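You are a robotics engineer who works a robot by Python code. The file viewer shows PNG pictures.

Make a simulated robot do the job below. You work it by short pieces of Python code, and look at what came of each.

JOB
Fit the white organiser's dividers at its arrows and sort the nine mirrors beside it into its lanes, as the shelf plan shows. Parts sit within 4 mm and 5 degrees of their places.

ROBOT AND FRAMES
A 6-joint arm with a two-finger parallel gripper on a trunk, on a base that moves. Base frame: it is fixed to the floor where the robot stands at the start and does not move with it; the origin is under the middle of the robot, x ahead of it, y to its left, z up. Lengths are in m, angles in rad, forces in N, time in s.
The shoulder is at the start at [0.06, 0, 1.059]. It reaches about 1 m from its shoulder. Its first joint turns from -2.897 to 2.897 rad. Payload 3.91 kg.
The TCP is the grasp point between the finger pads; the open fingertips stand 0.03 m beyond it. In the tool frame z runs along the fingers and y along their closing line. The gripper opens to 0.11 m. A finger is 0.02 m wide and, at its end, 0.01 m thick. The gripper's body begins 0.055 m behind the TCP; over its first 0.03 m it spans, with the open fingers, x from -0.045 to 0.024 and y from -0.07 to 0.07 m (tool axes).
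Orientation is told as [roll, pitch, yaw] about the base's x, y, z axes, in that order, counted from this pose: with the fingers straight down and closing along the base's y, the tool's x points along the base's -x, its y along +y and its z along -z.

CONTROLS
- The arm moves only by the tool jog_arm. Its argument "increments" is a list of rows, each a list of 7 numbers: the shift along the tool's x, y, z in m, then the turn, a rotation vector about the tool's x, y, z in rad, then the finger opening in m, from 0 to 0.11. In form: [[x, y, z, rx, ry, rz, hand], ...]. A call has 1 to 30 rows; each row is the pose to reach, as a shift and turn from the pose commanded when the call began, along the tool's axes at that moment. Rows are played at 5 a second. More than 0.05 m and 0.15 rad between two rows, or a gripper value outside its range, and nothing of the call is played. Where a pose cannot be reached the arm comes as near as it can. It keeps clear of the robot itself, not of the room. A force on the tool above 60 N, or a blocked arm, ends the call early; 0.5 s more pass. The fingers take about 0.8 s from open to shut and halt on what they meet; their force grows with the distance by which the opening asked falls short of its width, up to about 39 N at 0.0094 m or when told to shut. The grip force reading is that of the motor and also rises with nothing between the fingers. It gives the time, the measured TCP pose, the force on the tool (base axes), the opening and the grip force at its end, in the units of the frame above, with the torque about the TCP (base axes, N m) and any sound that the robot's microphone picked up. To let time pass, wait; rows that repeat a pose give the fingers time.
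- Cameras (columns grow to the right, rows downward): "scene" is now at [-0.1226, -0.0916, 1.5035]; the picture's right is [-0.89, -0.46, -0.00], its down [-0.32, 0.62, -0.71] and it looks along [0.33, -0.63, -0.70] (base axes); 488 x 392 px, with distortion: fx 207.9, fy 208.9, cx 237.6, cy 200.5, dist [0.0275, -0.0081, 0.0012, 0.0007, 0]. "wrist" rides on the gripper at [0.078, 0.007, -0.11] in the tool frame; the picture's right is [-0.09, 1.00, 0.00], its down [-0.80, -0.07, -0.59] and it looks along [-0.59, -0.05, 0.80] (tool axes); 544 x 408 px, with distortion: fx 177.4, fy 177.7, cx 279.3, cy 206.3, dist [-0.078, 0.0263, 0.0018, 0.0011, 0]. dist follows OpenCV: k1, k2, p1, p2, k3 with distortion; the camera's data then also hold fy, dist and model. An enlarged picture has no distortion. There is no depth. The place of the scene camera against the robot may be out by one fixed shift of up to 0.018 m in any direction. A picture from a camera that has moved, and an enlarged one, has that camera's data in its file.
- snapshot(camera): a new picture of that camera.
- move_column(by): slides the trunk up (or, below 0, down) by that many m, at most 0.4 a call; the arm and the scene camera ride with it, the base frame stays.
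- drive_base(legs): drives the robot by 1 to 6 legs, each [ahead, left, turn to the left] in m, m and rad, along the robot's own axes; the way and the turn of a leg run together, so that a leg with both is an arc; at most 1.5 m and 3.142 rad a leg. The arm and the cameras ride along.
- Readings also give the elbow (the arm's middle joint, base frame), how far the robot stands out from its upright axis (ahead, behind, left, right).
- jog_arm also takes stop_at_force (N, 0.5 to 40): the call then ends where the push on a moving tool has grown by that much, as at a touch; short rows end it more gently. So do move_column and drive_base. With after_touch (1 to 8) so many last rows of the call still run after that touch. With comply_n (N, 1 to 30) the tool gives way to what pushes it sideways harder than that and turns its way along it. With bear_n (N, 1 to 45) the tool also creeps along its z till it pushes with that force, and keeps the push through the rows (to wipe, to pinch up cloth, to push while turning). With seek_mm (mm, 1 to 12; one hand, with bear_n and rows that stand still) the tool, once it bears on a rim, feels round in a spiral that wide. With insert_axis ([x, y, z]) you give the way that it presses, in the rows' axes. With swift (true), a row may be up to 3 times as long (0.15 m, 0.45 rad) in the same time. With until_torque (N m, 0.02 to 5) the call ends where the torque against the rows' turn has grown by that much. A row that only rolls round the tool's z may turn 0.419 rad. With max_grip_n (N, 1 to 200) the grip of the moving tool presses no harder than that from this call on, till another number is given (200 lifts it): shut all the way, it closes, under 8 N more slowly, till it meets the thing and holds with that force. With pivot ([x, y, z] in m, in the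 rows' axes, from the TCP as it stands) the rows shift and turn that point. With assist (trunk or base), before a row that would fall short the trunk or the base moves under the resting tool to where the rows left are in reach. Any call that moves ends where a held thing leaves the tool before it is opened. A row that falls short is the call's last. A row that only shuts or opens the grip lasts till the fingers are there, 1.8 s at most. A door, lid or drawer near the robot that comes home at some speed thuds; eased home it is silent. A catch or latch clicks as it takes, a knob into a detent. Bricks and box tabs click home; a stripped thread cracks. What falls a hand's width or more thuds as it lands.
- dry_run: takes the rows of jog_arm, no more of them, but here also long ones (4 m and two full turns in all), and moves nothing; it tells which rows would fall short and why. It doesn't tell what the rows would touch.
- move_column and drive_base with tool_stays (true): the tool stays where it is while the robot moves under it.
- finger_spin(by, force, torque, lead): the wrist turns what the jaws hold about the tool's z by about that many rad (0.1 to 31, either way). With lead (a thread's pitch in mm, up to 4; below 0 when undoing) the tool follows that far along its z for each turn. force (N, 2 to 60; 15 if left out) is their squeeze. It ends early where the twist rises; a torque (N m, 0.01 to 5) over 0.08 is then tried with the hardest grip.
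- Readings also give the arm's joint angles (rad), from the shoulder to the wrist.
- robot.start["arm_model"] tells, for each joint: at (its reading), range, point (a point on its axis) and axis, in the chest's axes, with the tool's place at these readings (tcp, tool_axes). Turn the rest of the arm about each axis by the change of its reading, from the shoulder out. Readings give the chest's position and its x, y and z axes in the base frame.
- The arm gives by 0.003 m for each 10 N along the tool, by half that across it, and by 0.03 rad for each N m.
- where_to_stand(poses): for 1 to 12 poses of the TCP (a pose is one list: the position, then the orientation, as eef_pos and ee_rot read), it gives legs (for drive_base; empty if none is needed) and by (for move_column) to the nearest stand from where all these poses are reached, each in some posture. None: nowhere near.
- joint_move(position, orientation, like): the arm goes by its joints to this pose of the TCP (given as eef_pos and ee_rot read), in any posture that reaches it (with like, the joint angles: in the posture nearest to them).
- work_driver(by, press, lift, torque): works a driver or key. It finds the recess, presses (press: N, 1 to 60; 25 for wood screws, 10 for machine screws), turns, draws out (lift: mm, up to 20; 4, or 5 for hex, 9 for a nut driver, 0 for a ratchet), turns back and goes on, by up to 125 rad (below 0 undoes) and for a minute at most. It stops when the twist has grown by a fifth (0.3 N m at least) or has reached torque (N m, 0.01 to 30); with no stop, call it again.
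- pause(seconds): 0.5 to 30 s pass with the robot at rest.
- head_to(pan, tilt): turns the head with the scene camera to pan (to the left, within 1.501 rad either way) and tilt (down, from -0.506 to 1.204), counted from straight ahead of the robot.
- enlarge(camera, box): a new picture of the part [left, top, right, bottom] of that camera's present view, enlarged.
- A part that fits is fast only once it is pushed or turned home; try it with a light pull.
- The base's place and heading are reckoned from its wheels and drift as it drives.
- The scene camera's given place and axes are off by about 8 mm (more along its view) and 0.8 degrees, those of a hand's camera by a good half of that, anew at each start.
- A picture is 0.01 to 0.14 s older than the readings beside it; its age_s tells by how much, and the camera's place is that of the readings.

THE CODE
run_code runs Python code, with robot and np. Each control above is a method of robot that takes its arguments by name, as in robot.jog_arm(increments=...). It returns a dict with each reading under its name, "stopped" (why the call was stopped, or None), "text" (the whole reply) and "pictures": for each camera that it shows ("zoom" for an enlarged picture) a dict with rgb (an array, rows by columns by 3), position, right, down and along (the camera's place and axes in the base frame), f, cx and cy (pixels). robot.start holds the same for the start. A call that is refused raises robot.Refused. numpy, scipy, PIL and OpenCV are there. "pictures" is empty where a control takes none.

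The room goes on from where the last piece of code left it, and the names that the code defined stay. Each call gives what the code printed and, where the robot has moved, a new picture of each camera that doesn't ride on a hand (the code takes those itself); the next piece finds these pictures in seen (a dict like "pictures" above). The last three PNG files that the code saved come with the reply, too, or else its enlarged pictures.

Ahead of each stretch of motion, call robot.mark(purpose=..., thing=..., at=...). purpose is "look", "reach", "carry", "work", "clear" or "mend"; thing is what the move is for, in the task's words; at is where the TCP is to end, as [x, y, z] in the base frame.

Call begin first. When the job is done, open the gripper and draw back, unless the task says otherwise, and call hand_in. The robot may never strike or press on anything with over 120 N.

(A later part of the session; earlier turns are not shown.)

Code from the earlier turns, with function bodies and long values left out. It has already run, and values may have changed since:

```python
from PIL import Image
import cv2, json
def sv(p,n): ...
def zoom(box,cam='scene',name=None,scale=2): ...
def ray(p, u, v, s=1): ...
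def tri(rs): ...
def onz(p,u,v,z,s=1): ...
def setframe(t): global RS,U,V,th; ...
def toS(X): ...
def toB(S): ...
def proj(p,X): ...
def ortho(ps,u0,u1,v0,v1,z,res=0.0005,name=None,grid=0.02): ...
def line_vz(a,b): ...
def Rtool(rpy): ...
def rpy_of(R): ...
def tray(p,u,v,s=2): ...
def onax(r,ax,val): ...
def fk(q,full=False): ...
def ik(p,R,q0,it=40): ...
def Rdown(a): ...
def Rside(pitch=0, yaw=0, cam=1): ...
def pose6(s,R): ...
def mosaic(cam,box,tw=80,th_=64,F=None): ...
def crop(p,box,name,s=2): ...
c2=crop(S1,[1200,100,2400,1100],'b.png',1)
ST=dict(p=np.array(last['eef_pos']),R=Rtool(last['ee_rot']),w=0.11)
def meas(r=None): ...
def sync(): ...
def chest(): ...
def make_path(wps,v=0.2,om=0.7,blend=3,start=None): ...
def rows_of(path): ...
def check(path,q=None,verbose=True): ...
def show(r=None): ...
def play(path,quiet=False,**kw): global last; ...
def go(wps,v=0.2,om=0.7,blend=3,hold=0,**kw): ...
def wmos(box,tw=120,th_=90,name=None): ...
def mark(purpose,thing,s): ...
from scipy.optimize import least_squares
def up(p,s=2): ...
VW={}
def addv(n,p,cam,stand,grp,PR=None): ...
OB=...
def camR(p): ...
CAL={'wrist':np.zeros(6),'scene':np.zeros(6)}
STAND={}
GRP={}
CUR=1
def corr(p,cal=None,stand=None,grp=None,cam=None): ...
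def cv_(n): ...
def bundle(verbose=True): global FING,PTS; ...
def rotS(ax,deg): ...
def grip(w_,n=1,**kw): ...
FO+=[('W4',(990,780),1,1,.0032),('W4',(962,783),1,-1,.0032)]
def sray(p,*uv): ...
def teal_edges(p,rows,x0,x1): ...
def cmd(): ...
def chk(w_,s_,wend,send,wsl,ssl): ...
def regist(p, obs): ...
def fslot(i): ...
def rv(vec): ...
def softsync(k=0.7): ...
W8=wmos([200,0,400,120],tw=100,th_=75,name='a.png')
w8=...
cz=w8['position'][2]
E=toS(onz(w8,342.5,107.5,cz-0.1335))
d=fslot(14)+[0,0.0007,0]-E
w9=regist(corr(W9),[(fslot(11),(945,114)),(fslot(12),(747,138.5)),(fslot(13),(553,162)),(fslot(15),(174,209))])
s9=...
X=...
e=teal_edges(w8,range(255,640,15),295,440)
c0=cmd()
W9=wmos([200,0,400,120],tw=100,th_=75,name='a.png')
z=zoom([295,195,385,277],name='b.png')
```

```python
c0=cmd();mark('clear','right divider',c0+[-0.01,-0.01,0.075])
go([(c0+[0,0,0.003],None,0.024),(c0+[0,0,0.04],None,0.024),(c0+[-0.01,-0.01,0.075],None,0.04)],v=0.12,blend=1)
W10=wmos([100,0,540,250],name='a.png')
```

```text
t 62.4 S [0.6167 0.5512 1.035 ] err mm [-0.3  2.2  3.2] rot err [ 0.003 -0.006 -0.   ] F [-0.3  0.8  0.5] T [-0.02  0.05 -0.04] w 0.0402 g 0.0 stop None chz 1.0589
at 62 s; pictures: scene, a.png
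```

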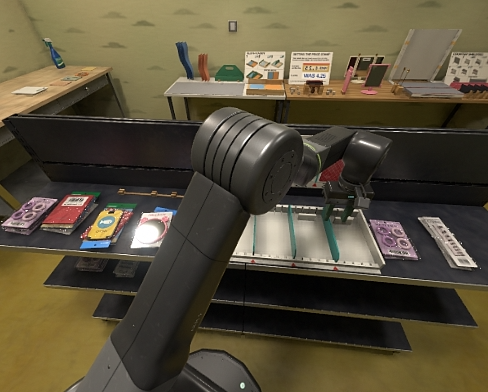

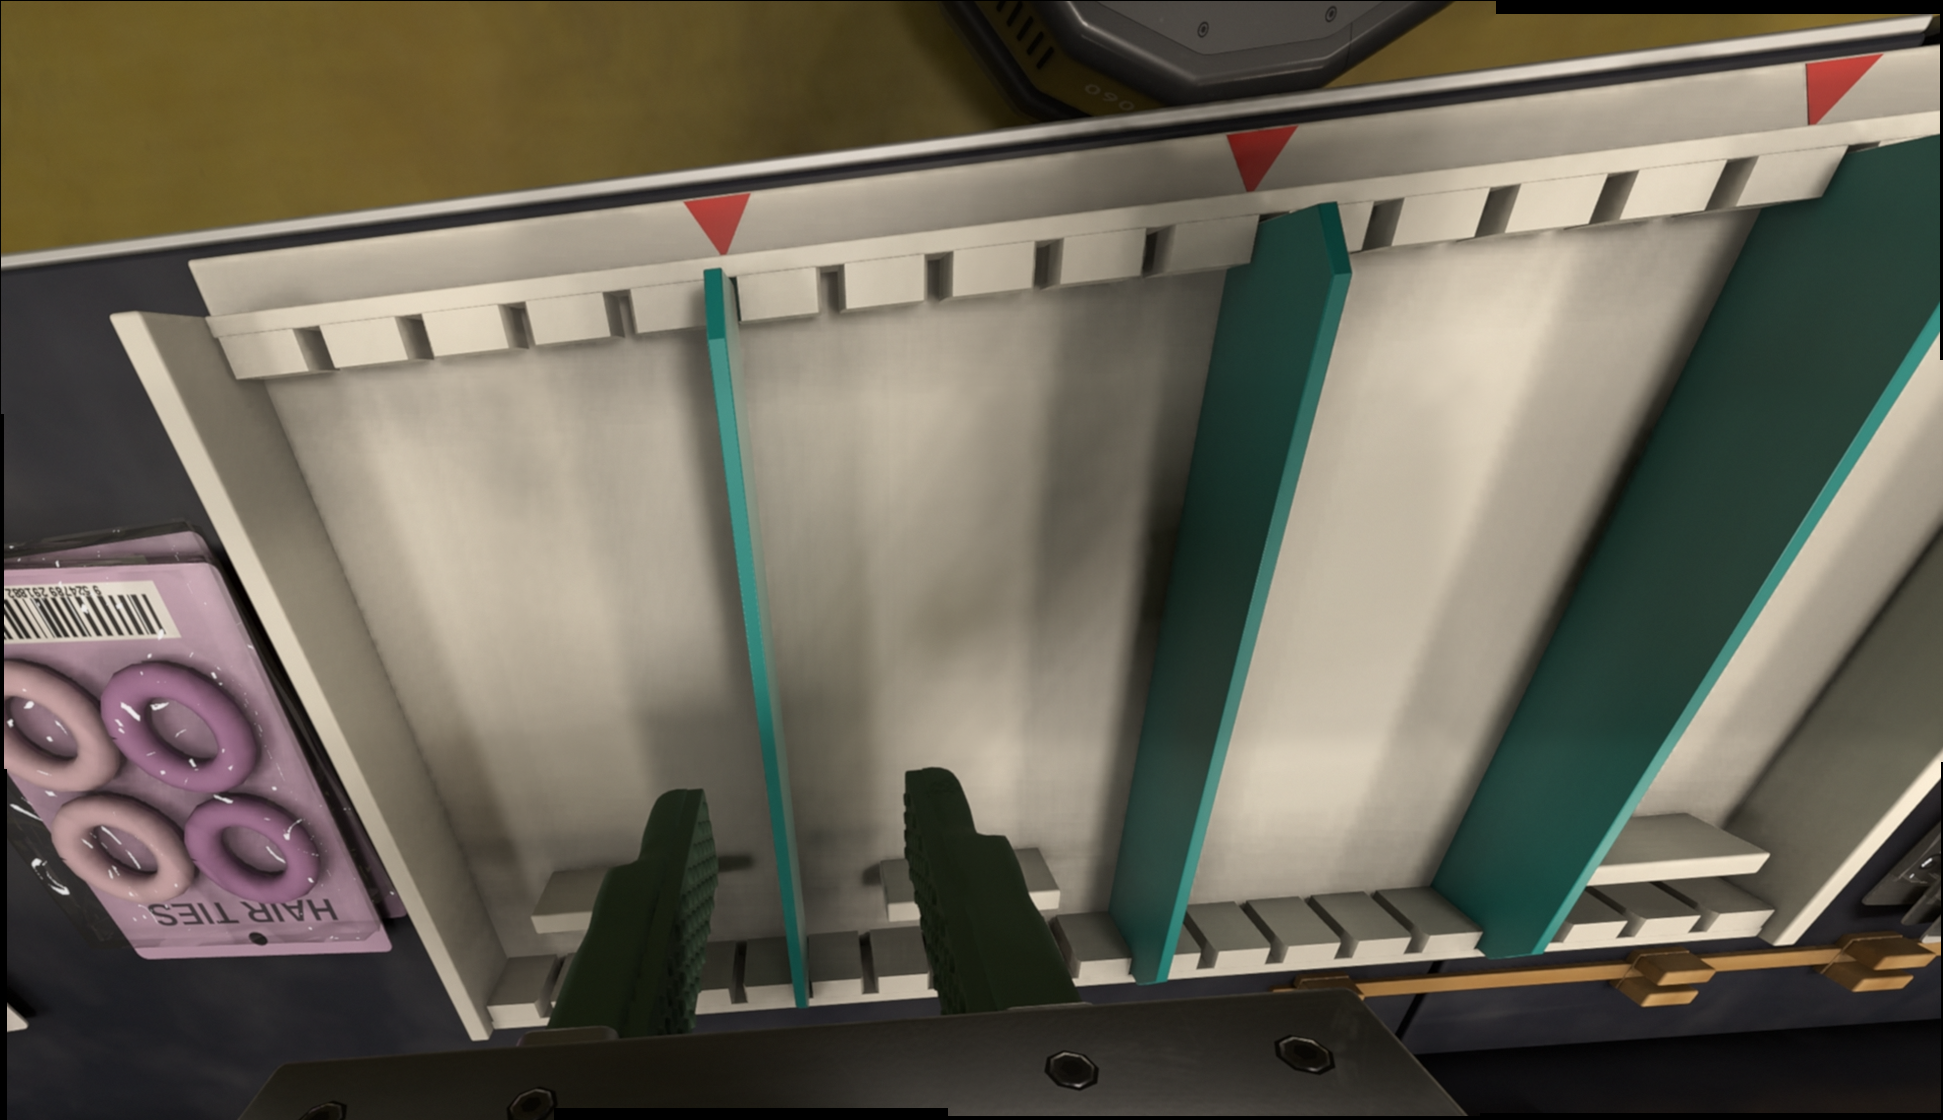

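```python
addv('W10',W10,'wrist',1,'w10')
OB['a1L'].update(W10=(1883,54));OB['a1R'].update(W10=(1806,64));OB['a2L'].update(W10=(1298,126));OB['a2R'].update(W10=(1227,135))
OB['lip FR'].update(W10=(189,262));OB['f5'].update(W10=(1743,158));OB['f6'].update(W10=(1622,172));OB['stop1 TL'].update(W10=(1770,854));OB['s3TFL'].update(W10=(1059,890));OB['s3BFL'].update(W10=(1038,849));OB['org BL top'].update(W10=(1791,943))
OB.update({'a3L':dict(W10=(751,193),c2=(710,864),o3=(273,669)),'a3R':dict(W10=(683,202),c2=(745,866),o3=(327,673)),'rwall TFO':dict(W10=(110,315),c2=(1026,828),o3=(799,605)),'rwall TFI':dict(W10=(135,312),c2=(1013,827),o3=(779,604))})
for n in ['b1','b2','b7','b8','b9']:OB.pop(n)
FO+=[('W10',(905,772),1,1,.0402),('W10',(703,789),1,-1,.0402)]
import inspect
def bundle(verbose=True):
    global PTS,FING
    used=sorted({v for o in OB.values() for v in o}|{f[0] for f in FO})
    stands=sorted({VW[v]['stand'] for v in used}-{CUR});grps=sorted({VW[v]['grp'] for v in used});names=list(OB)
    X0=np.array([tri([ray(cv_(v),*uv) for v,uv in OB[n].items()])[0] for n in names])
    i1=15+3*len(stands);i2=i1+6*len(grps)
    def unpack(x): return {'wrist':x[:6],'scene':x[6:12]},x[12:15],dict(zip(stands,x[15:i1].reshape(-1,3))),dict(zip(grps,x[i1:i2].reshape(-1,6))),x[i2:].reshape(-1,3)
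    sig=np.r_[[.004]*3,[.007]*3,[.012]*3,[.012]*3,[.0004]*3,np.tile([.005,.005,.01],len(stands)),np.tile([.0008]*3+[.0015]*3,len(grps))]
    def res(x,lab=False):
        cal,fg,sd,gp,X=unpack(x)
        C={v:corr(VW[v],cal[VW[v]['cam']],sd.get(VW[v]['stand']),gp[VW[v]['grp']]) for v in used}
        out=[];L=[]
        for n,P in zip(names,X):
            for v,uv in OB[n].items():out.append((proj(C[v],P)-uv)/1.0);L.append((n,v))
        for v,uv,sx,sy,w_ in FO:
            p=VW[v];P=p['P']+p['R']@np.array([sx*(.01+fg[0]),sy*(w_/2+fg[1]),.03+fg[2]])
            c=corr(p,cal[p['cam']],None,gp[p['grp']]);s_=0.0007*p['f']/np.linalg.norm(P-c['position'])+1
            out.append((proj(c,P)-uv)/s_);L.append(('fing',v))
        if lab:return out,L
        return np.r_[np.ravel(out),x[:i2]/sig]
    s=least_squares(res,np.r_[np.zeros(i2),X0.ravel()],loss='soft_l1',f_scale=2,x_scale=0.001)
    cal,FING,sd,gp,X=unpack(s.x);CAL.update(cal);STAND.clear();STAND.update(sd);GRP.update(gp);PTS=dict(zip(names,X))
    o,L=res(s.x,True);print('rms',np.sqrt(np.mean(np.square(o))),[(l,x.round(1)) for l,x in zip(L,o) if np.abs(x).max()>2.2])
    print(CAL,'\n',FING,STAND)
    if verbose:print('; '.join('%s %s'%(n,toS(X[i])) for i,n in enumerate(names)))
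bundle()
print({k:v.round(4) for k,v in GRP.items()})
```

```text
rms 0.6097549437705134 [(('bear bl', 'W2'), array([0.4, 2.4])), (('div2 TL', 'W0'), array([2.4, 0.4]))]
{'wrist': array([-0.0014,  0.0018,  0.0017,  0.0055,  0.0031,  0.0034]), 'scene': array([-0.002 , -0.0122,  0.0179, -0.0077,  0.0031,  0.0055])} 
 [-0.0002  0.0006 -0.    ] {0: array([-0.0006, -0.0011,  0.0003])}
splash hole [-0.1347  0.4509  0.9202]; eye [-0.1347  0.5424  0.9245]; beach hole [-0.1515  0.6446  0.9022]; blue hole [0.038  0.6219 0.9121]; blue cl [-0.004   0.6388  0.911 ]; bear bl [-0.0405  0.5985  0.9175]; bear fl [-0.019   0.45    0.9175]; bear fr [0.0896 0.4661 0.9167]; spl hdr l [-0.1771  0.4351  0.92  ]; spl hdr r [-0.0897  0.4466  0.9199]; green r [-0.0945  0.658   0.9023]; div2 TL [0.0173 0.7141 0.9504]; div1 TR [-0.0222  0.7142  0.9504]; div1 TL [-0.2079  0.7175  0.9477]; clip hole [0.1587 0.6835 0.9283]; plan LL [0.3061 0.7638 0.9451]; div3 TL [0.2415 0.7112 0.9538]; div2 TR [0.2037 0.7174 0.9465]; org BL top [0.273  0.6715 0.9372]; stop1 TL [0.2974 0.6353 0.9311]; lip FL [0.2715 0.4408 0.9015]; arrow1 [0.376  0.4498 0.9048]; arrow2 [0.5021 0.4509 0.9027]; arrow3 [0.6284 0.4513 0.9016]; lip FR [0.7556 0.4382 0.9044]; wall TFO [0.2716 0.4527 0.9374]; wall TFI [0.2777 0.4527 0.9375]; a1L [0.3684 0.4405 0.9025]; a1R [0.3846 0.4404 0.9027]; a2L [0.4937 0.4396 0.903 ]; a2R [0.5096 0.4396 0.9032]; s3TFL [0.5352 0.6271 0.9304]; s3TFR [0.5944 0.6252 0.9329]; s3BFL [0.5357 0.6259 0.9036]; s3BFR [0.595  0.6253 0.904 ]; s4TFL [0.6596 0.6176 0.9335]; s4BFL [0.6611 0.6184 0.9035]; f1 [0.3011 0.4565 0.9159]; f2 [0.3263 0.4563 0.9163]; f3 [0.3514 0.4562 0.9165]; f5 [0.4014 0.4559 0.9164]; f6 [0.4265 0.4557 0.9163]; dtop [0.3753 0.4709 1.0087]; dend [0.3752 0.4589 0.9974]; a3L [0.6186 0.439  0.9033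]; a3R [0.6348 0.439  0.9033]; rwall TFO [0.7558 0.45   0.9399]; rwall TFI [0.7502 0.4501 0.9399]
{'s0': array([ 0.0001, -0.0002, -0.0002,  0.0009,  0.0004, -0.0001]), 's1': array([ 0.0002,  0.0001,  0.    , -0.0004, -0.0001, -0.0001]), 's2': array([-0.0002, -0.0001,  0.0001, -0.0003, -0.0001, -0.0002]), 'w0': array([-0.0002, -0.0005, -0.0002,  0.0007, -0.0002, -0.0004]), 'w1': array([ 0.0002, -0.    , -0.0017,  0.001 ,  0.0005,  0.0001]), 'w2': array([-0.001 , -0.0004,  0.0009, -0.0012,  0.0003,  0.0005]), 's4': array([-0.0001,  0.0001,  0.0001, -0.    , -0.0002,  0.0003]), 'w4': array([ 0.001 ,  0.0001,  0.0003, -0.0006, -0.    ,  0.0004]), 'w10': array([-0.    , -0.001 ,  0.0003, -0.0003,  0.0003, -0.0006])}
at 62 s; pictures: none, as the robot has not moved
```

```python
SA=mosaic('scene',[35,175,200,255],tw=60,th_=48);print(SA['f'],SA['rgb'].shape)
sa=corr(SA)
def side(ims,name):
    h=max(i.shape[0] for i in ims)
    Image.fromarray(np.hstack([np.pad(i,((0,h-i.shape[0]),(0,4),(0,0))) for i in ims])).save(name)
def og(ps,u0,u1,v0,v1,z,res=0.0003):
    ortho(ps,u0,u1,v0,v1,z,res=res,name='/tmp/_o.bmp');return np.array(Image.open('/tmp/_o.bmp'))
side([og(cv_('za'),-0.42,-0.22,0.46,0.71,0.937,0.0004),og(sa,-0.42,-0.22,0.46,0.71,0.937,0.0004),og(cv_('W0'),-0.42,-0.22,0.46,0.71,0.937,0.0004)],'a.png')
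side([og(cv_('W0'),-0.24,-0.06,0.42,0.67,0.921,0.0004),og(cv_('W0'),-0.07,0.11,0.42,0.67,0.917,0.0004),og(cv_('W1'),-0.07,0.11,0.42,0.67,0.917,0.0004)],'b.png')
sv(SA,'c.png')
```

```text
1712.95 (655, 1336, 3)
at 62 s; pictures: a.png, b.png, c.png
```

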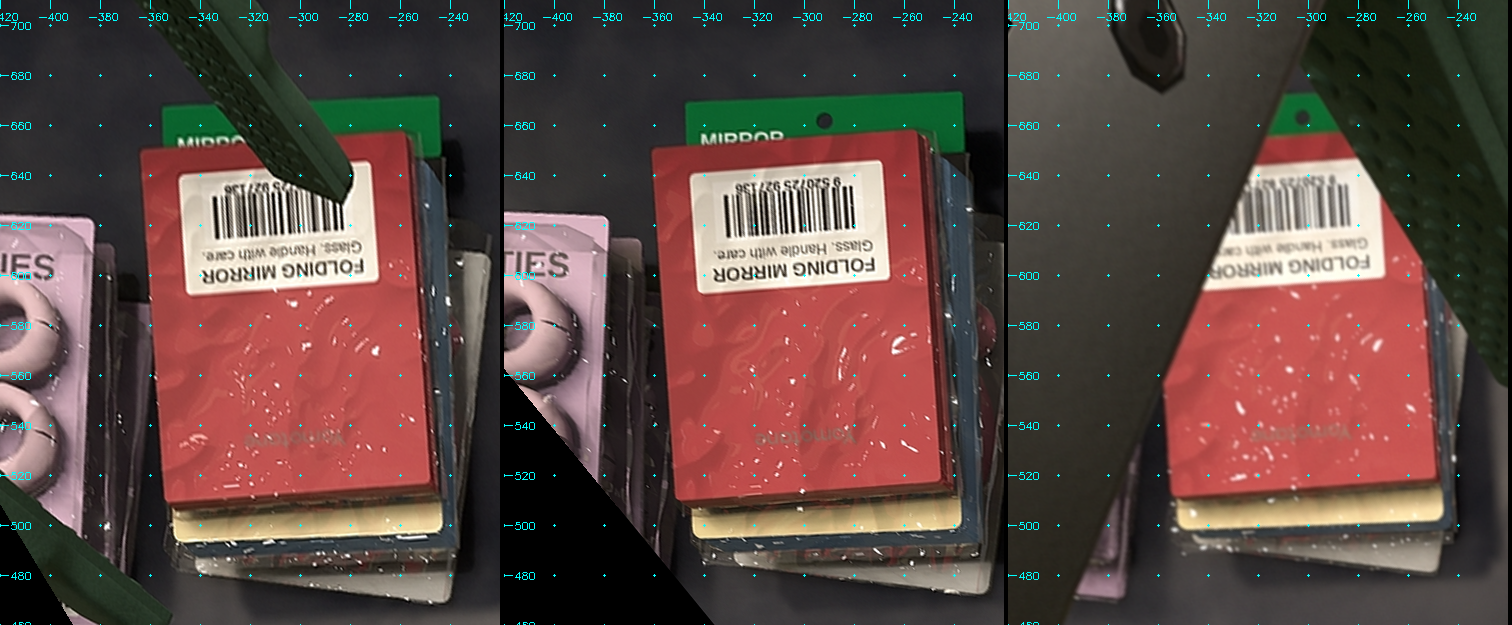

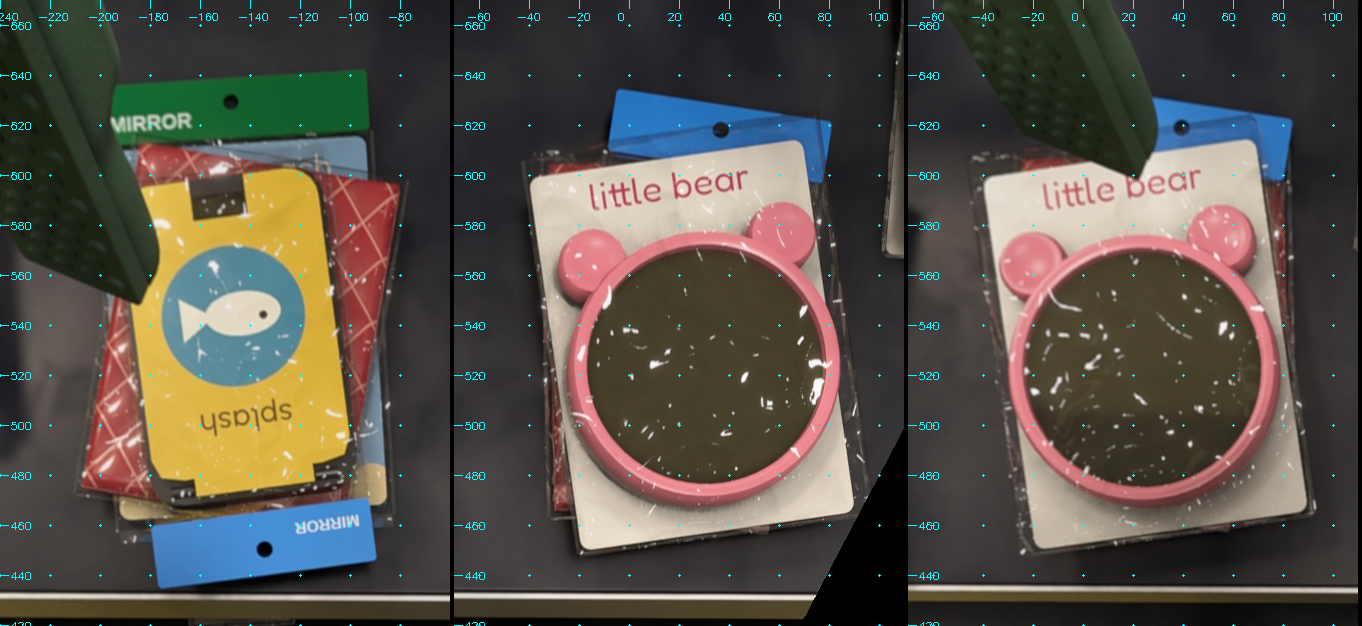

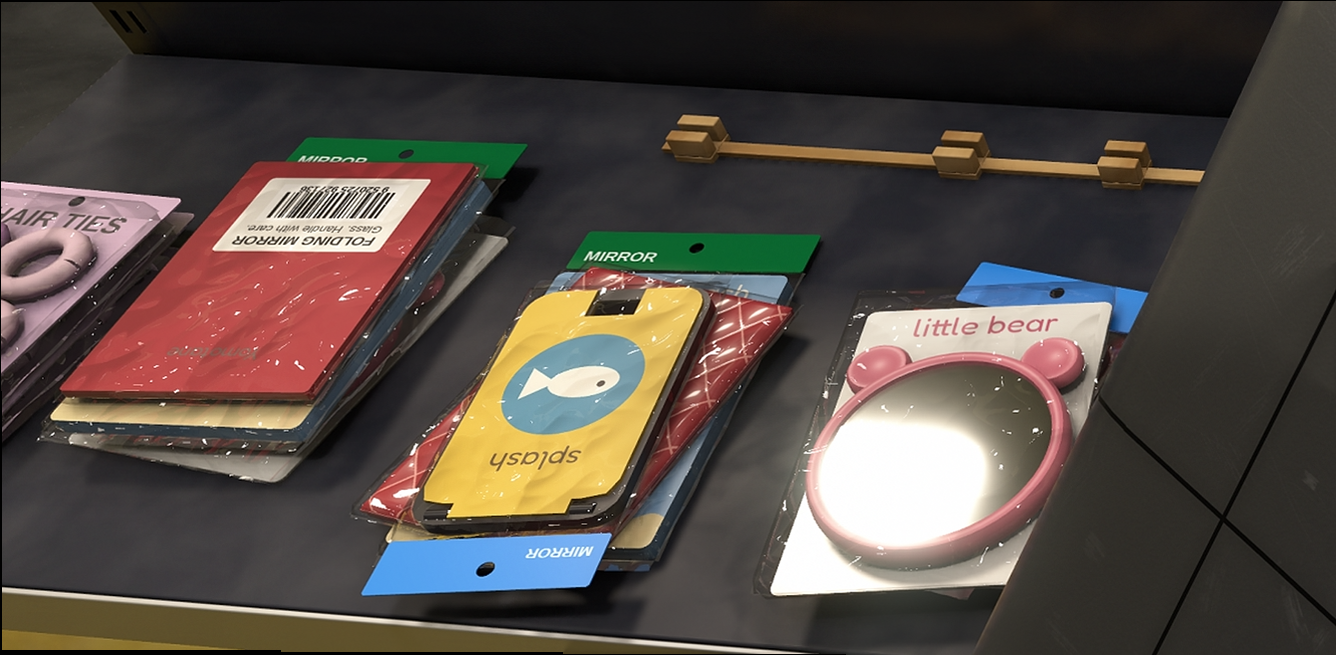

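```python
def rect(p,quad,W,H,m=20):
    M=cv2.getPerspectiveTransform(np.float32(quad),np.float32([[m,m],[m+W,m],[m+W,m+H],[m,m+H]]))
    return cv2.warpPerspective(p['rgb'],M,(W+2*m,H+2*m),flags=cv2.INTER_CUBIC)
planred=rect(c2,[(674,184),(818,191),(757,335),(624,327)],432,572)
rb=ortho(cv_('W2'),-0.24,-0.06,0.44,0.64,0.915,res=0.0003,grid=0)
side([planred,planred[::-1,::-1],rb],'a.png')
zb2=zoom([78,200,140,250],name='b.png')
```

```text
at 62 s; pictures: a.png, b.png
```

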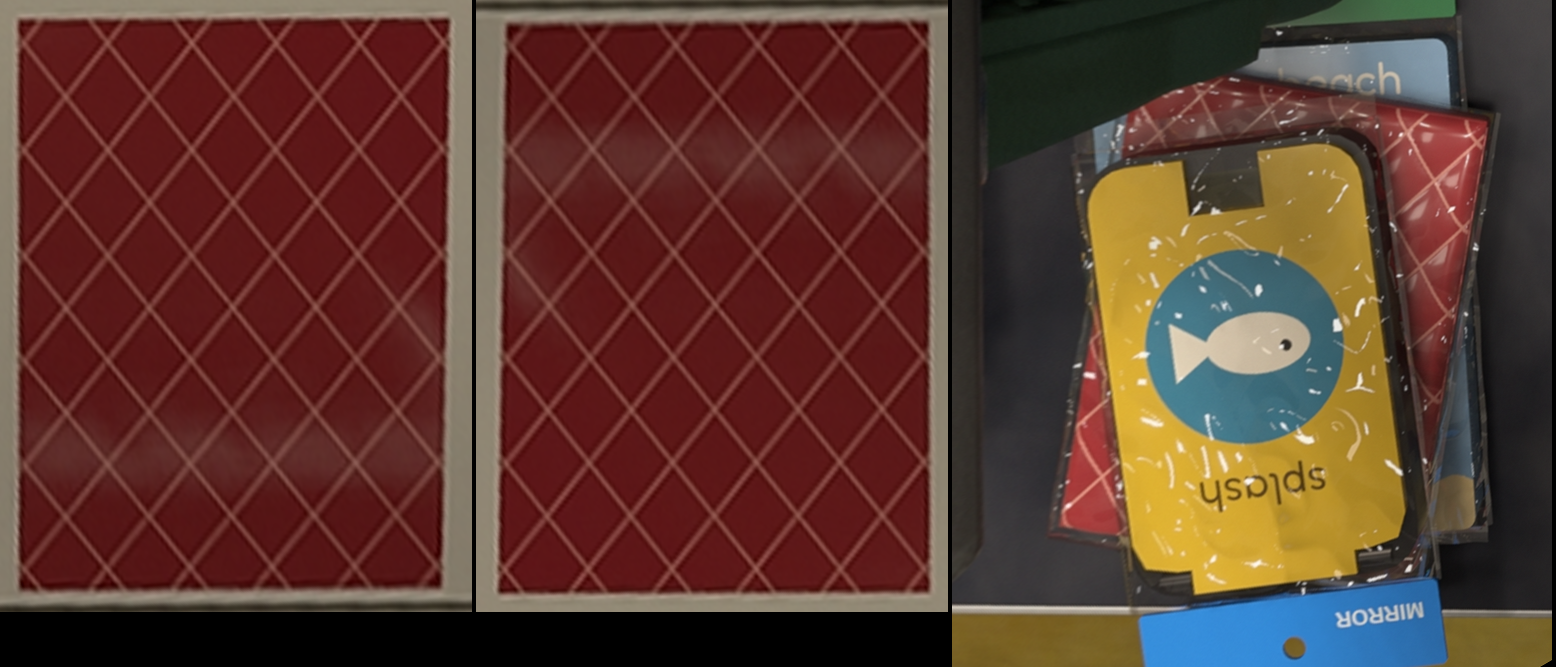

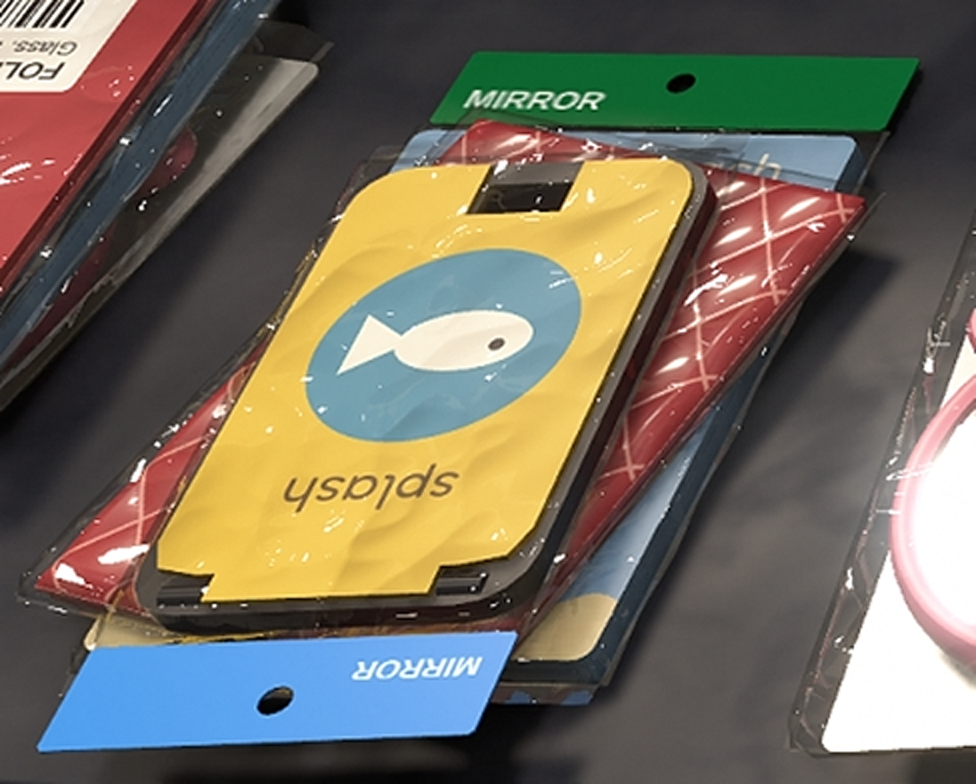

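```python
softsync()
GB=np.array([-0.1514,0.5777,0.9472]);RB=Rdown(-82.5)
mark('reach','splash mirror',GB)
path=make_path([([0.45,0.55,1.045],None,0.05),([-0.11,0.575,1.02],RB,0.104),(GB+[0,0,0.022],RB,0.104,0.1)],v=0.235)
check(path);play(path)
W11=wmos([150,0,420,250],name='a.png')
```

```text
rows 21 ik err 0.0000 max dq [0.09 0.07 0.   0.11 0.   0.05 0.08] 
 qmin [ 0.52  0.57  0.    0.84 -0.    1.09 -0.66] qmax [1.85 0.92 0.   1.48 0.   1.38 0.53] qend [ 0.52  0.85  0.    1.18 -0.    1.11  0.53]
t 67.6 S [-0.1527  0.58    0.9667] err mm [-1.3  2.3 -2.5] rot err [ 0.001 -0.005  0.001] F [ 0.  -0.7 -0.8] T [-0.01  0.01  0.  ] w 0.1034 g 0.0 stop None chz 1.058
at 68 s; pictures: scene, a.png
```

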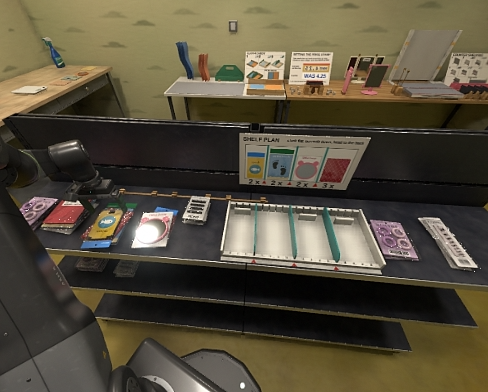

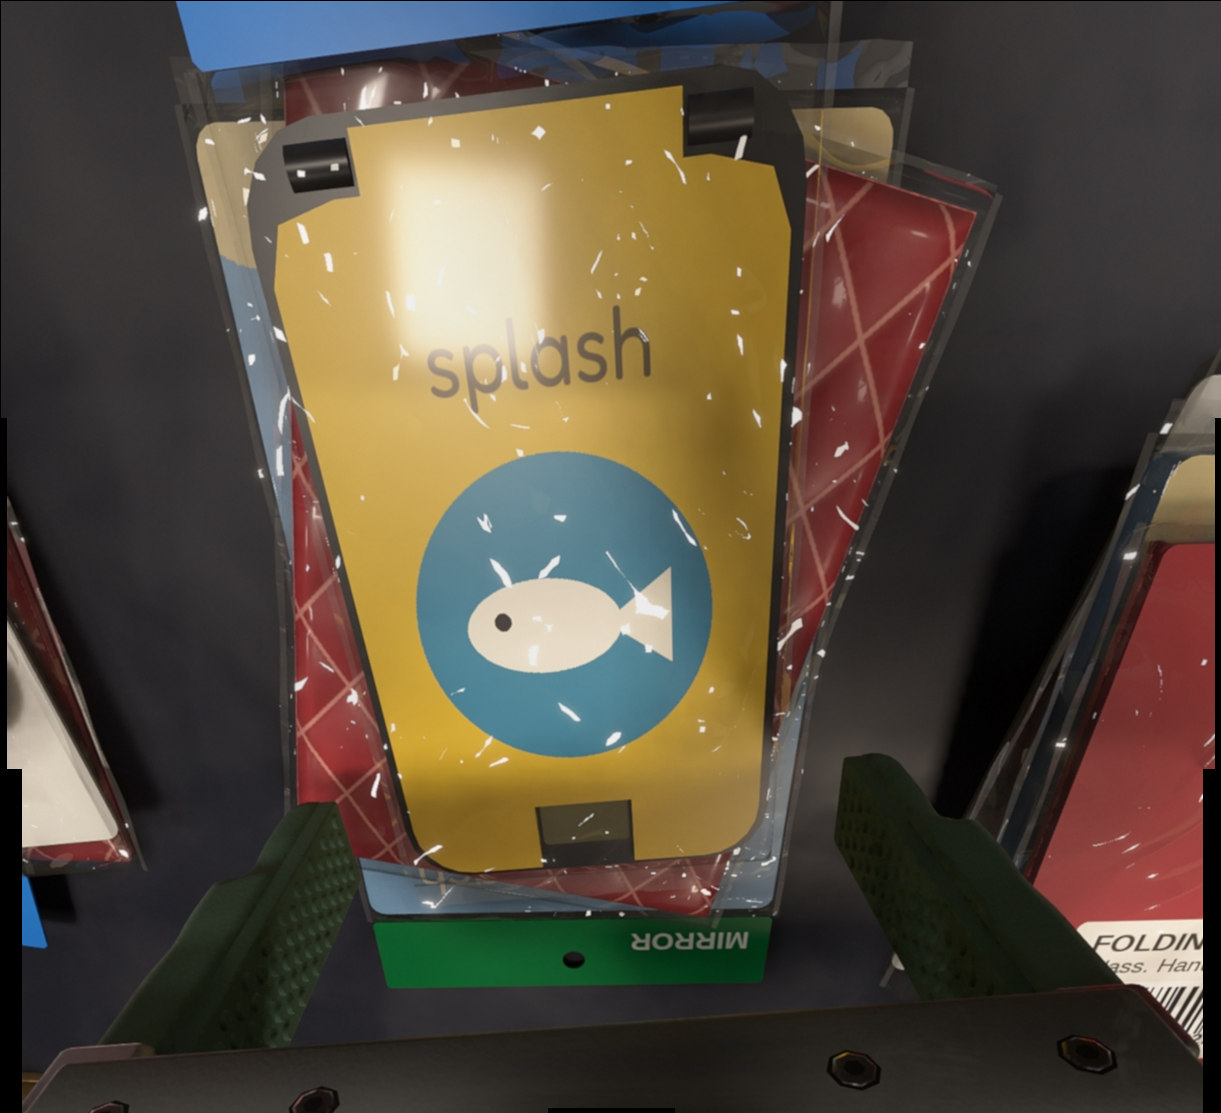

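```python
w11=corr(W11);P,R=meas()
X,e=tri([ray(w11,503,622),ray(cv_('W2'),1030,748),ray(cv_('W0'),895,719)]);print('eye',toS(X),e)
X,e=tri([ray(w11,573,959),ray(cv_('W0'),793,810)]);print('beach hole',toS(X),e)
X,e=tri([ray(w11,976,212),ray(cv_('W2'),1131,897)]);print('red corner top',toS(X),e)
for uv in [(275,290),(411,825),(791,230),(759,800),(535,868),(640,859),(348,128),(682,86),(254,250),(803,200),(500,94)]:
    print(uv,R.T@(onz(w11,*uv,0.9245)-P))
for uv in [(335,802),(844,758)]:
    o,d=ray(w11,*uv);print('fing',onax((R.T@(o-P),R.T@d),2,0.03))
```

```text
eye [-0.1343  0.5425  0.9246] 0.0002838162115126711
beach hole [-0.1504  0.6403  0.9072] 0.00012504492175746212
red corner top [-0.2095  0.4798  0.9133] 3.4063548359351797e-06
(275, 290) [ 0.0914 -0.0408  0.0424]
(411, 825) [-0.0027 -0.0413  0.0424]
(791, 230) [0.0912 0.0383 0.042 ]
(759, 800) [-0.0034  0.0379  0.042 ]
(535, 868) [-0.0168 -0.0145  0.0423]
(640, 859) [-0.0165  0.0106  0.0421]
(348, 128) [ 0.1075 -0.0247  0.0423]
(682, 86) [0.1073 0.0223 0.0421]
(254, 250) [ 0.0962 -0.0424  0.0424]
(803, 200) [0.0944 0.0398 0.042 ]
(500, 94) [ 0.1088 -0.0028  0.0422]
fing [ 0.0105 -0.0518  0.03  ]
fing [0.0108 0.0518 0.03  ]
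at 68 s; pictures: none, as the robot has not moved
```

```python
def tmove(d): return toS(ST['p']+ST['R']@np.array(d))
r=go([(tmove([0.003,-0.0014,0.0192]),None,0.098)],v=0.025,blend=1,stop_at_force=3)
if r['stopped']: go([(cmd()+[0,0,0.0015],None,0.098)],v=0.02,blend=1)
r=grip(0.0,max_grip_n=22)
W12=wmos([150,0,420,250],name='a.png')
```

```text
t 69.6 S [-0.15    0.5765  0.9474] err mm [0. 0. 0.] rot err [0. 0. 0.] F [ 0.2 -0.3  0.7] T [ 0.01 -0.06  0.01] w 0.0996 g 0.3 stop stopped in row 5: the force on the tool changed by as much as was asked; the commanded pose now lies on the row's line, as far along as the tool got chz 1.058
t 70.2 S [-0.1516  0.5751  0.9494] err mm [-1.6 -1.4  0.5] rot err [ 0.002  0.    -0.   ] F [ 0.2 -0.8  0.6] T [-0.01 -0.03 -0.01] w 0.0994 g 0.1 stop None chz 1.058
t 71.9 S [-0.1515  0.5755  0.9496] err mm [-1.5 -1.   0.7] rot err [-0.002  0.004  0.003] F [ 0.6 -0.4  0.7] T [ 0.04 -0.03  0.  ] w 0.0851 g 23.4 stop None chz 1.058
at 72 s; pictures: scene, a.png
```

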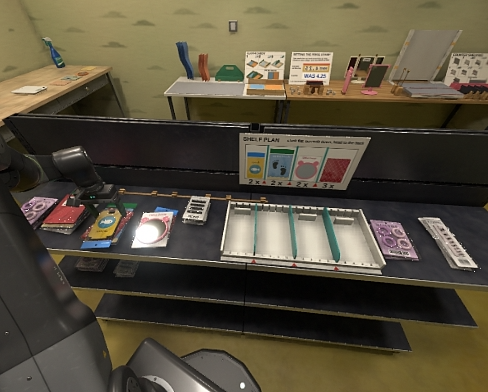

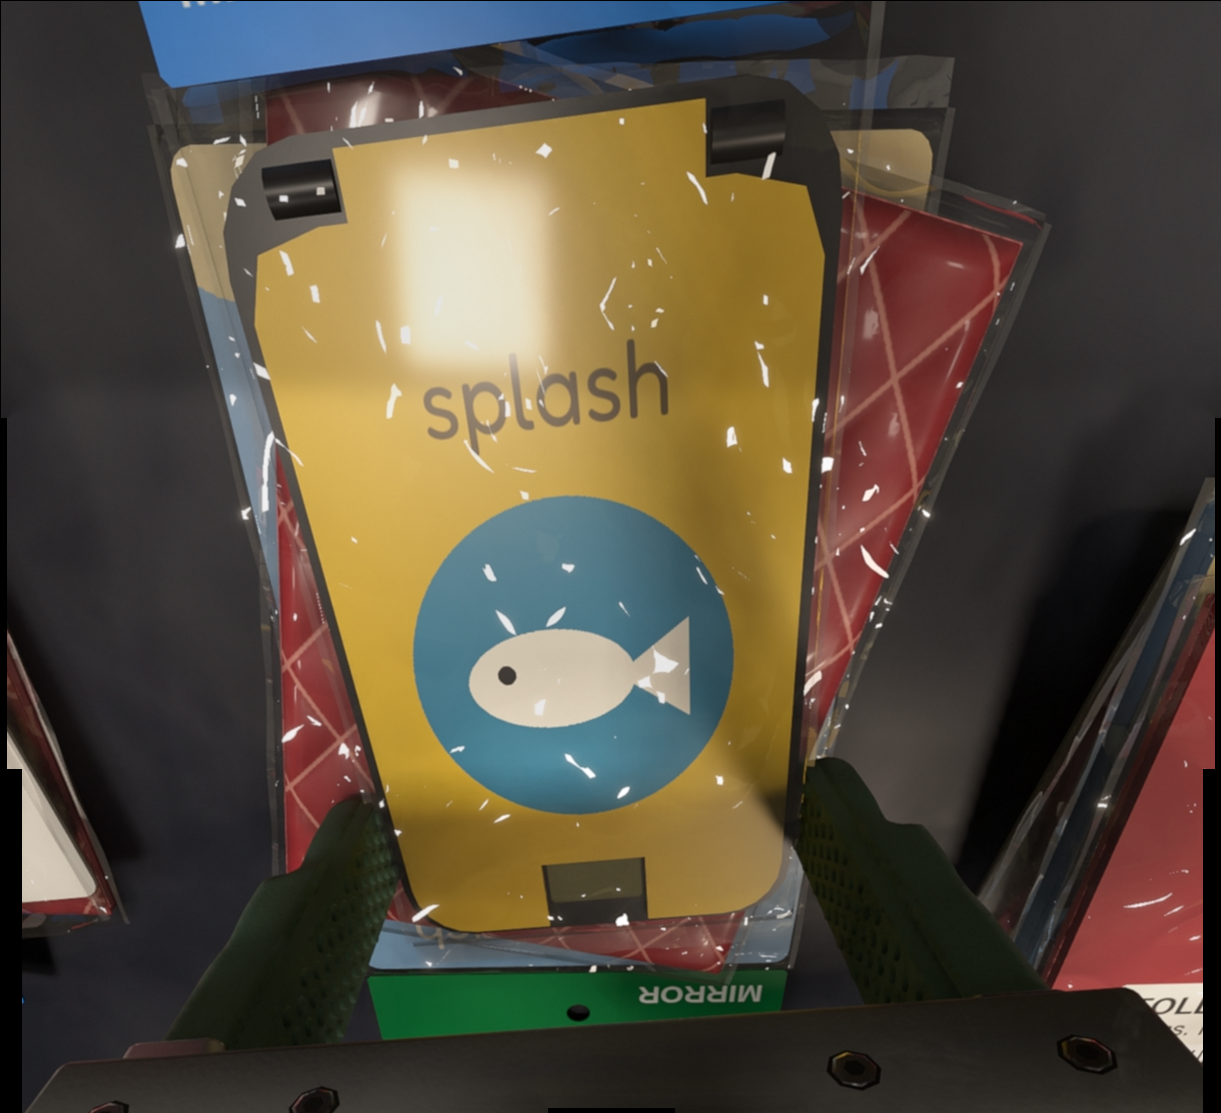

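```python
mark('carry','splash mirror',[0.326,0.442,0.952])
go([(cmd()+[0,0,0.02],None,0)],v=0.06)
W13=wmos([150,0,420,250],name='a.png')
```

```text
t 73.2 S [-0.1497  0.5757  0.9688] err mm [ 0.3 -0.8 -0.1] rot err [-0.002  0.004  0.003] F [-0.2 -0.3  0.1] T [ 0.07 -0.03 -0.02] w 0.0851 g 22.7 stop None chz 1.058
at 73 s; pictures: scene, a.png
```

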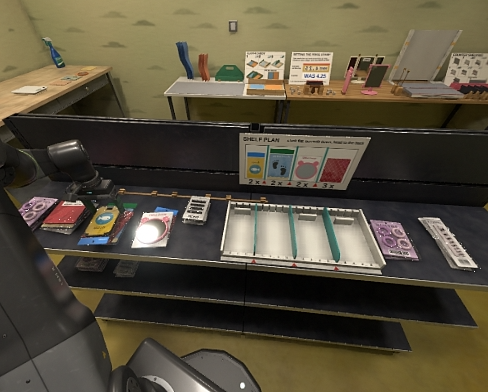

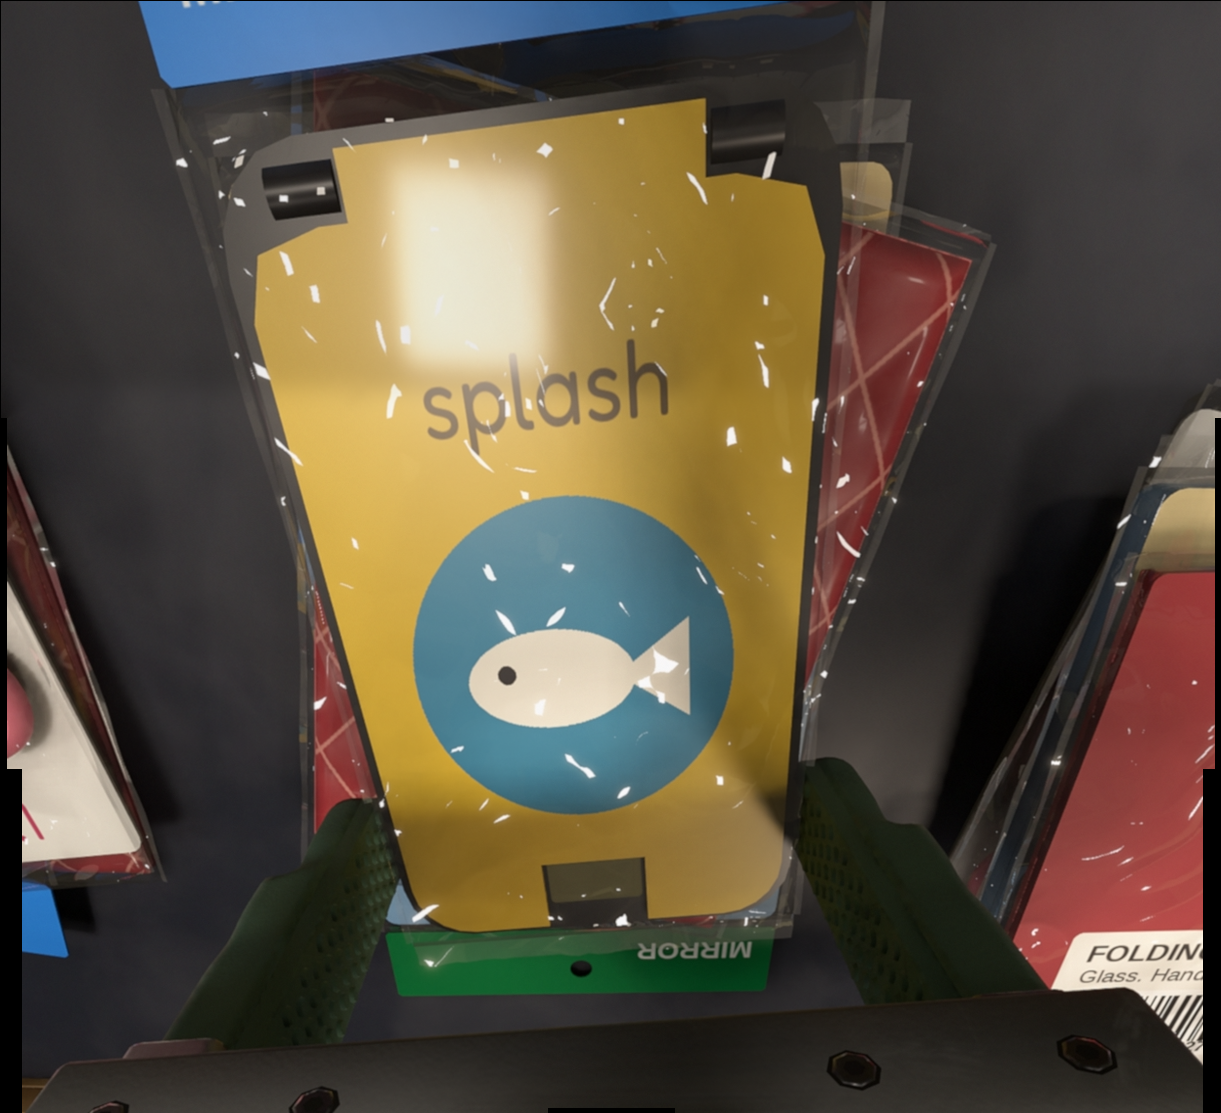

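```python
softsync()
RL=Rdown(89.67)
path=make_path([([-0.13,0.57,1.0],Rdown(-90),0,0.12),([0.08,0.52,1.01],Rdown(-175),0),([0.30,0.45,1.005],Rdown(-260),0),([0.3263,0.440,0.992],RL,0,0.1)],v=0.2,om=0.72)
check(path);play(path)
W14=wmos([120,0,450,250],name='a.png')
z=zoom([205,190,295,272],name='b.png')
```

```text
rows 26 ik err 0.0001 max dq [0.05 0.04 0.   0.05 0.   0.02 0.11] 
 qmin [ 0.52  0.44  0.    1.2  -0.    0.88  0.53] qmax [1.45 0.84 0.   1.78 0.   1.13 2.87] qend [1.45 0.47 0.   1.78 0.   0.88 2.87]
t 79.2 S [0.3257 0.4369 0.9921] err mm [-0.6 -3.1  0.1] rot err [-0.002  0.003 -0.004] F [-0.2 -0.7 -0.8] T [-0.05  0.03  0.02] w 0.0851 g 23.2 stop None chz 1.0562
at 79 s; pictures: scene, a.png, b.png
```

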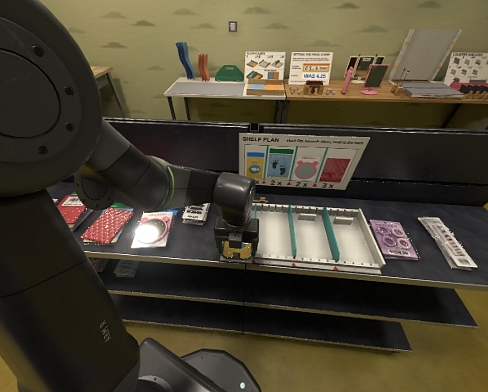

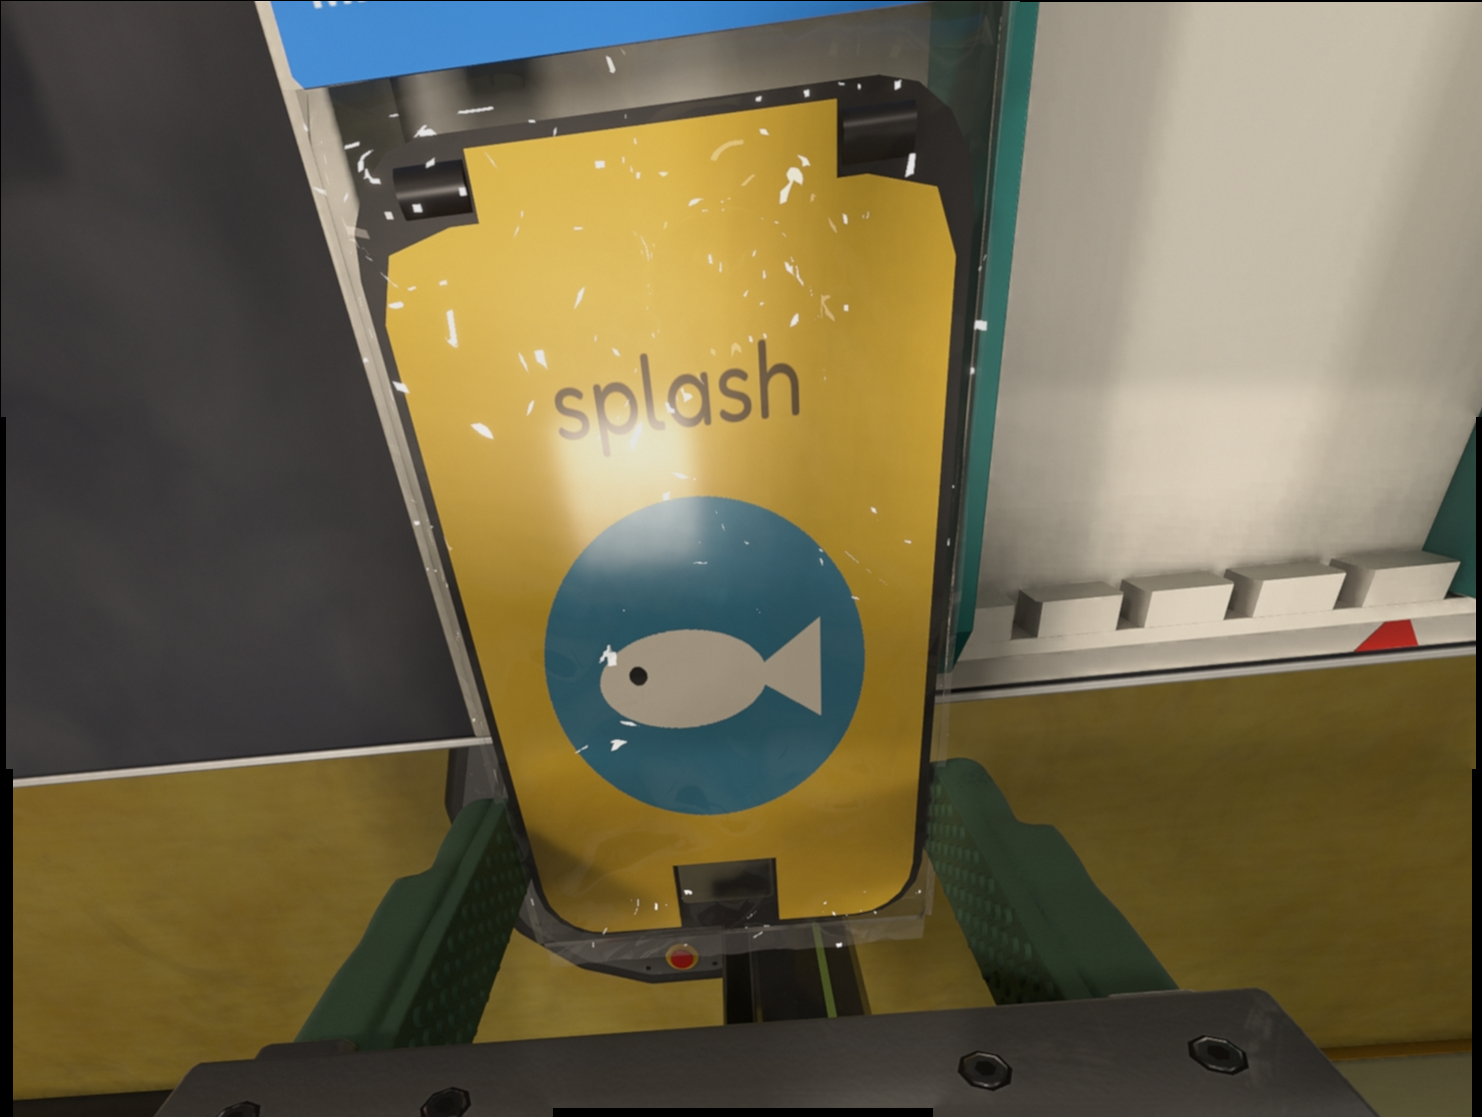

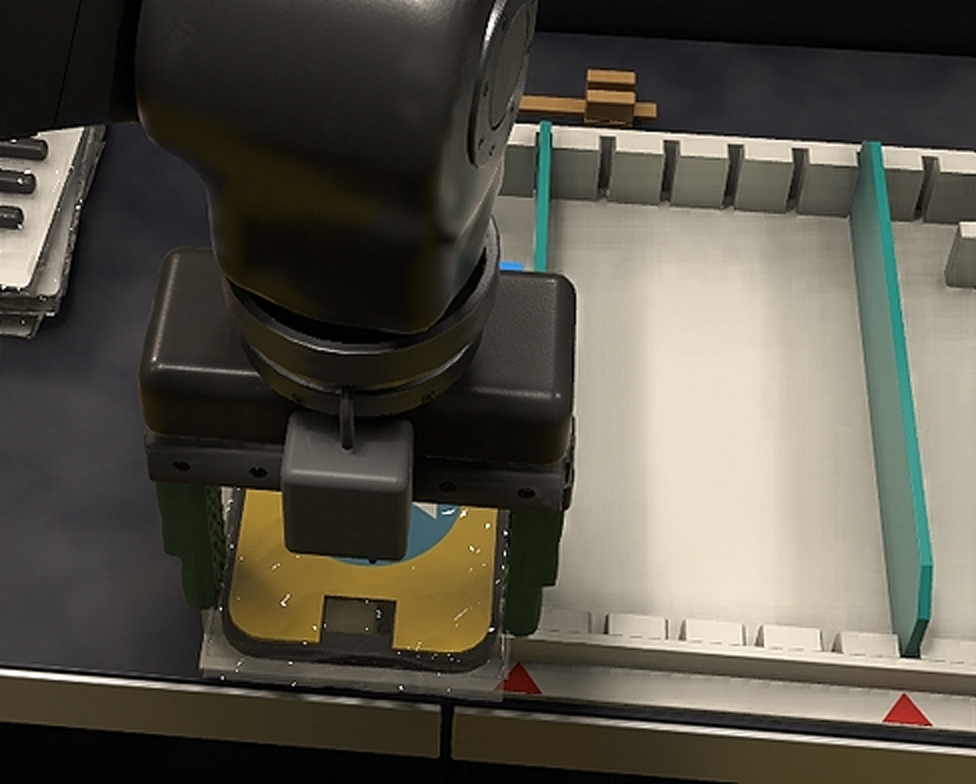

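```python
w14=corr(W14)
print(toS(onz(w14,255,2,0.9374)),toS(onz(w14,476,733,0.9374)),toS(onz(w14,1039,2,0.9502)),toS(onz(w14,973,630,0.9502)))
zt=meas()[0][2]-0.0251
print([toS(onz(w14,*uv,zt)) for uv in [(464,149),(836,99),(681,927),(779,918)]])
softsync(0.9)
RT=rotS('x',-7.5)@RL
p1=make_path([([0.3263,0.4420,0.961],RT,0)],v=0.05,om=0.25);check(p1)
```

```text
[0.2706 0.5615 0.9374] [0.2702 0.4512 0.9374] [0.3788 0.5474 0.9502] [0.3783 0.4668 0.9502]
[array([0.3025, 0.5382, 0.967 ]), array([0.3498, 0.5379, 0.967 ]), array([0.3141, 0.4127, 0.967 ]), array([0.3363, 0.413 , 0.967 ])]
rows 5 ik err 0.0000 max dq [0.01 0.03 0.   0.01 0.01 0.02 0.01] 
 qmin [ 1.43  0.47  0.    1.74 -0.04  0.88  2.88] qmax [1.45 0.58 0.   1.79 0.   0.95 2.92] qend [ 1.43  0.58  0.    1.74 -0.04  0.95  2.92]
at 79 s; pictures: none, as the robot has not moved
```

```python
go([([0.3263,0.440,0.961],RT,0)],v=0.05,om=0.25)
r=go([([0.3263,0.440,0.950],RT,0)],v=0.015,blend=1,stop_at_force=2.5)
W15=wmos([120,0,450,250],name='a.png')
z=zoom([205,205,285,272],name='b.png')
```

```text
t 80.6 S [0.3263 0.4394 0.96  ] err mm [ 0.  -0.6 -1. ] rot err [ 0.008 -0.003  0.006] F [-0.2 -0.4 -1. ] T [ 0.01 -0.04  0.01] w 0.0851 g 22.9 stop None chz 1.0563
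t 82.1 S [0.3255 0.4402 0.9525] err mm [0. 0. 0.] rot err [0. 0. 0.] F [-0.2  0.7 -1.3] T [-0.01 -0.02  0.  ] w 0.0851 g 23.1 stop stopped in row 5: the force on the tool changed by as much as was asked; the commanded pose now lies on the row's line, as far along as the tool got chz 1.0562
at 82 s; pictures: scene, a.png, b.png
```

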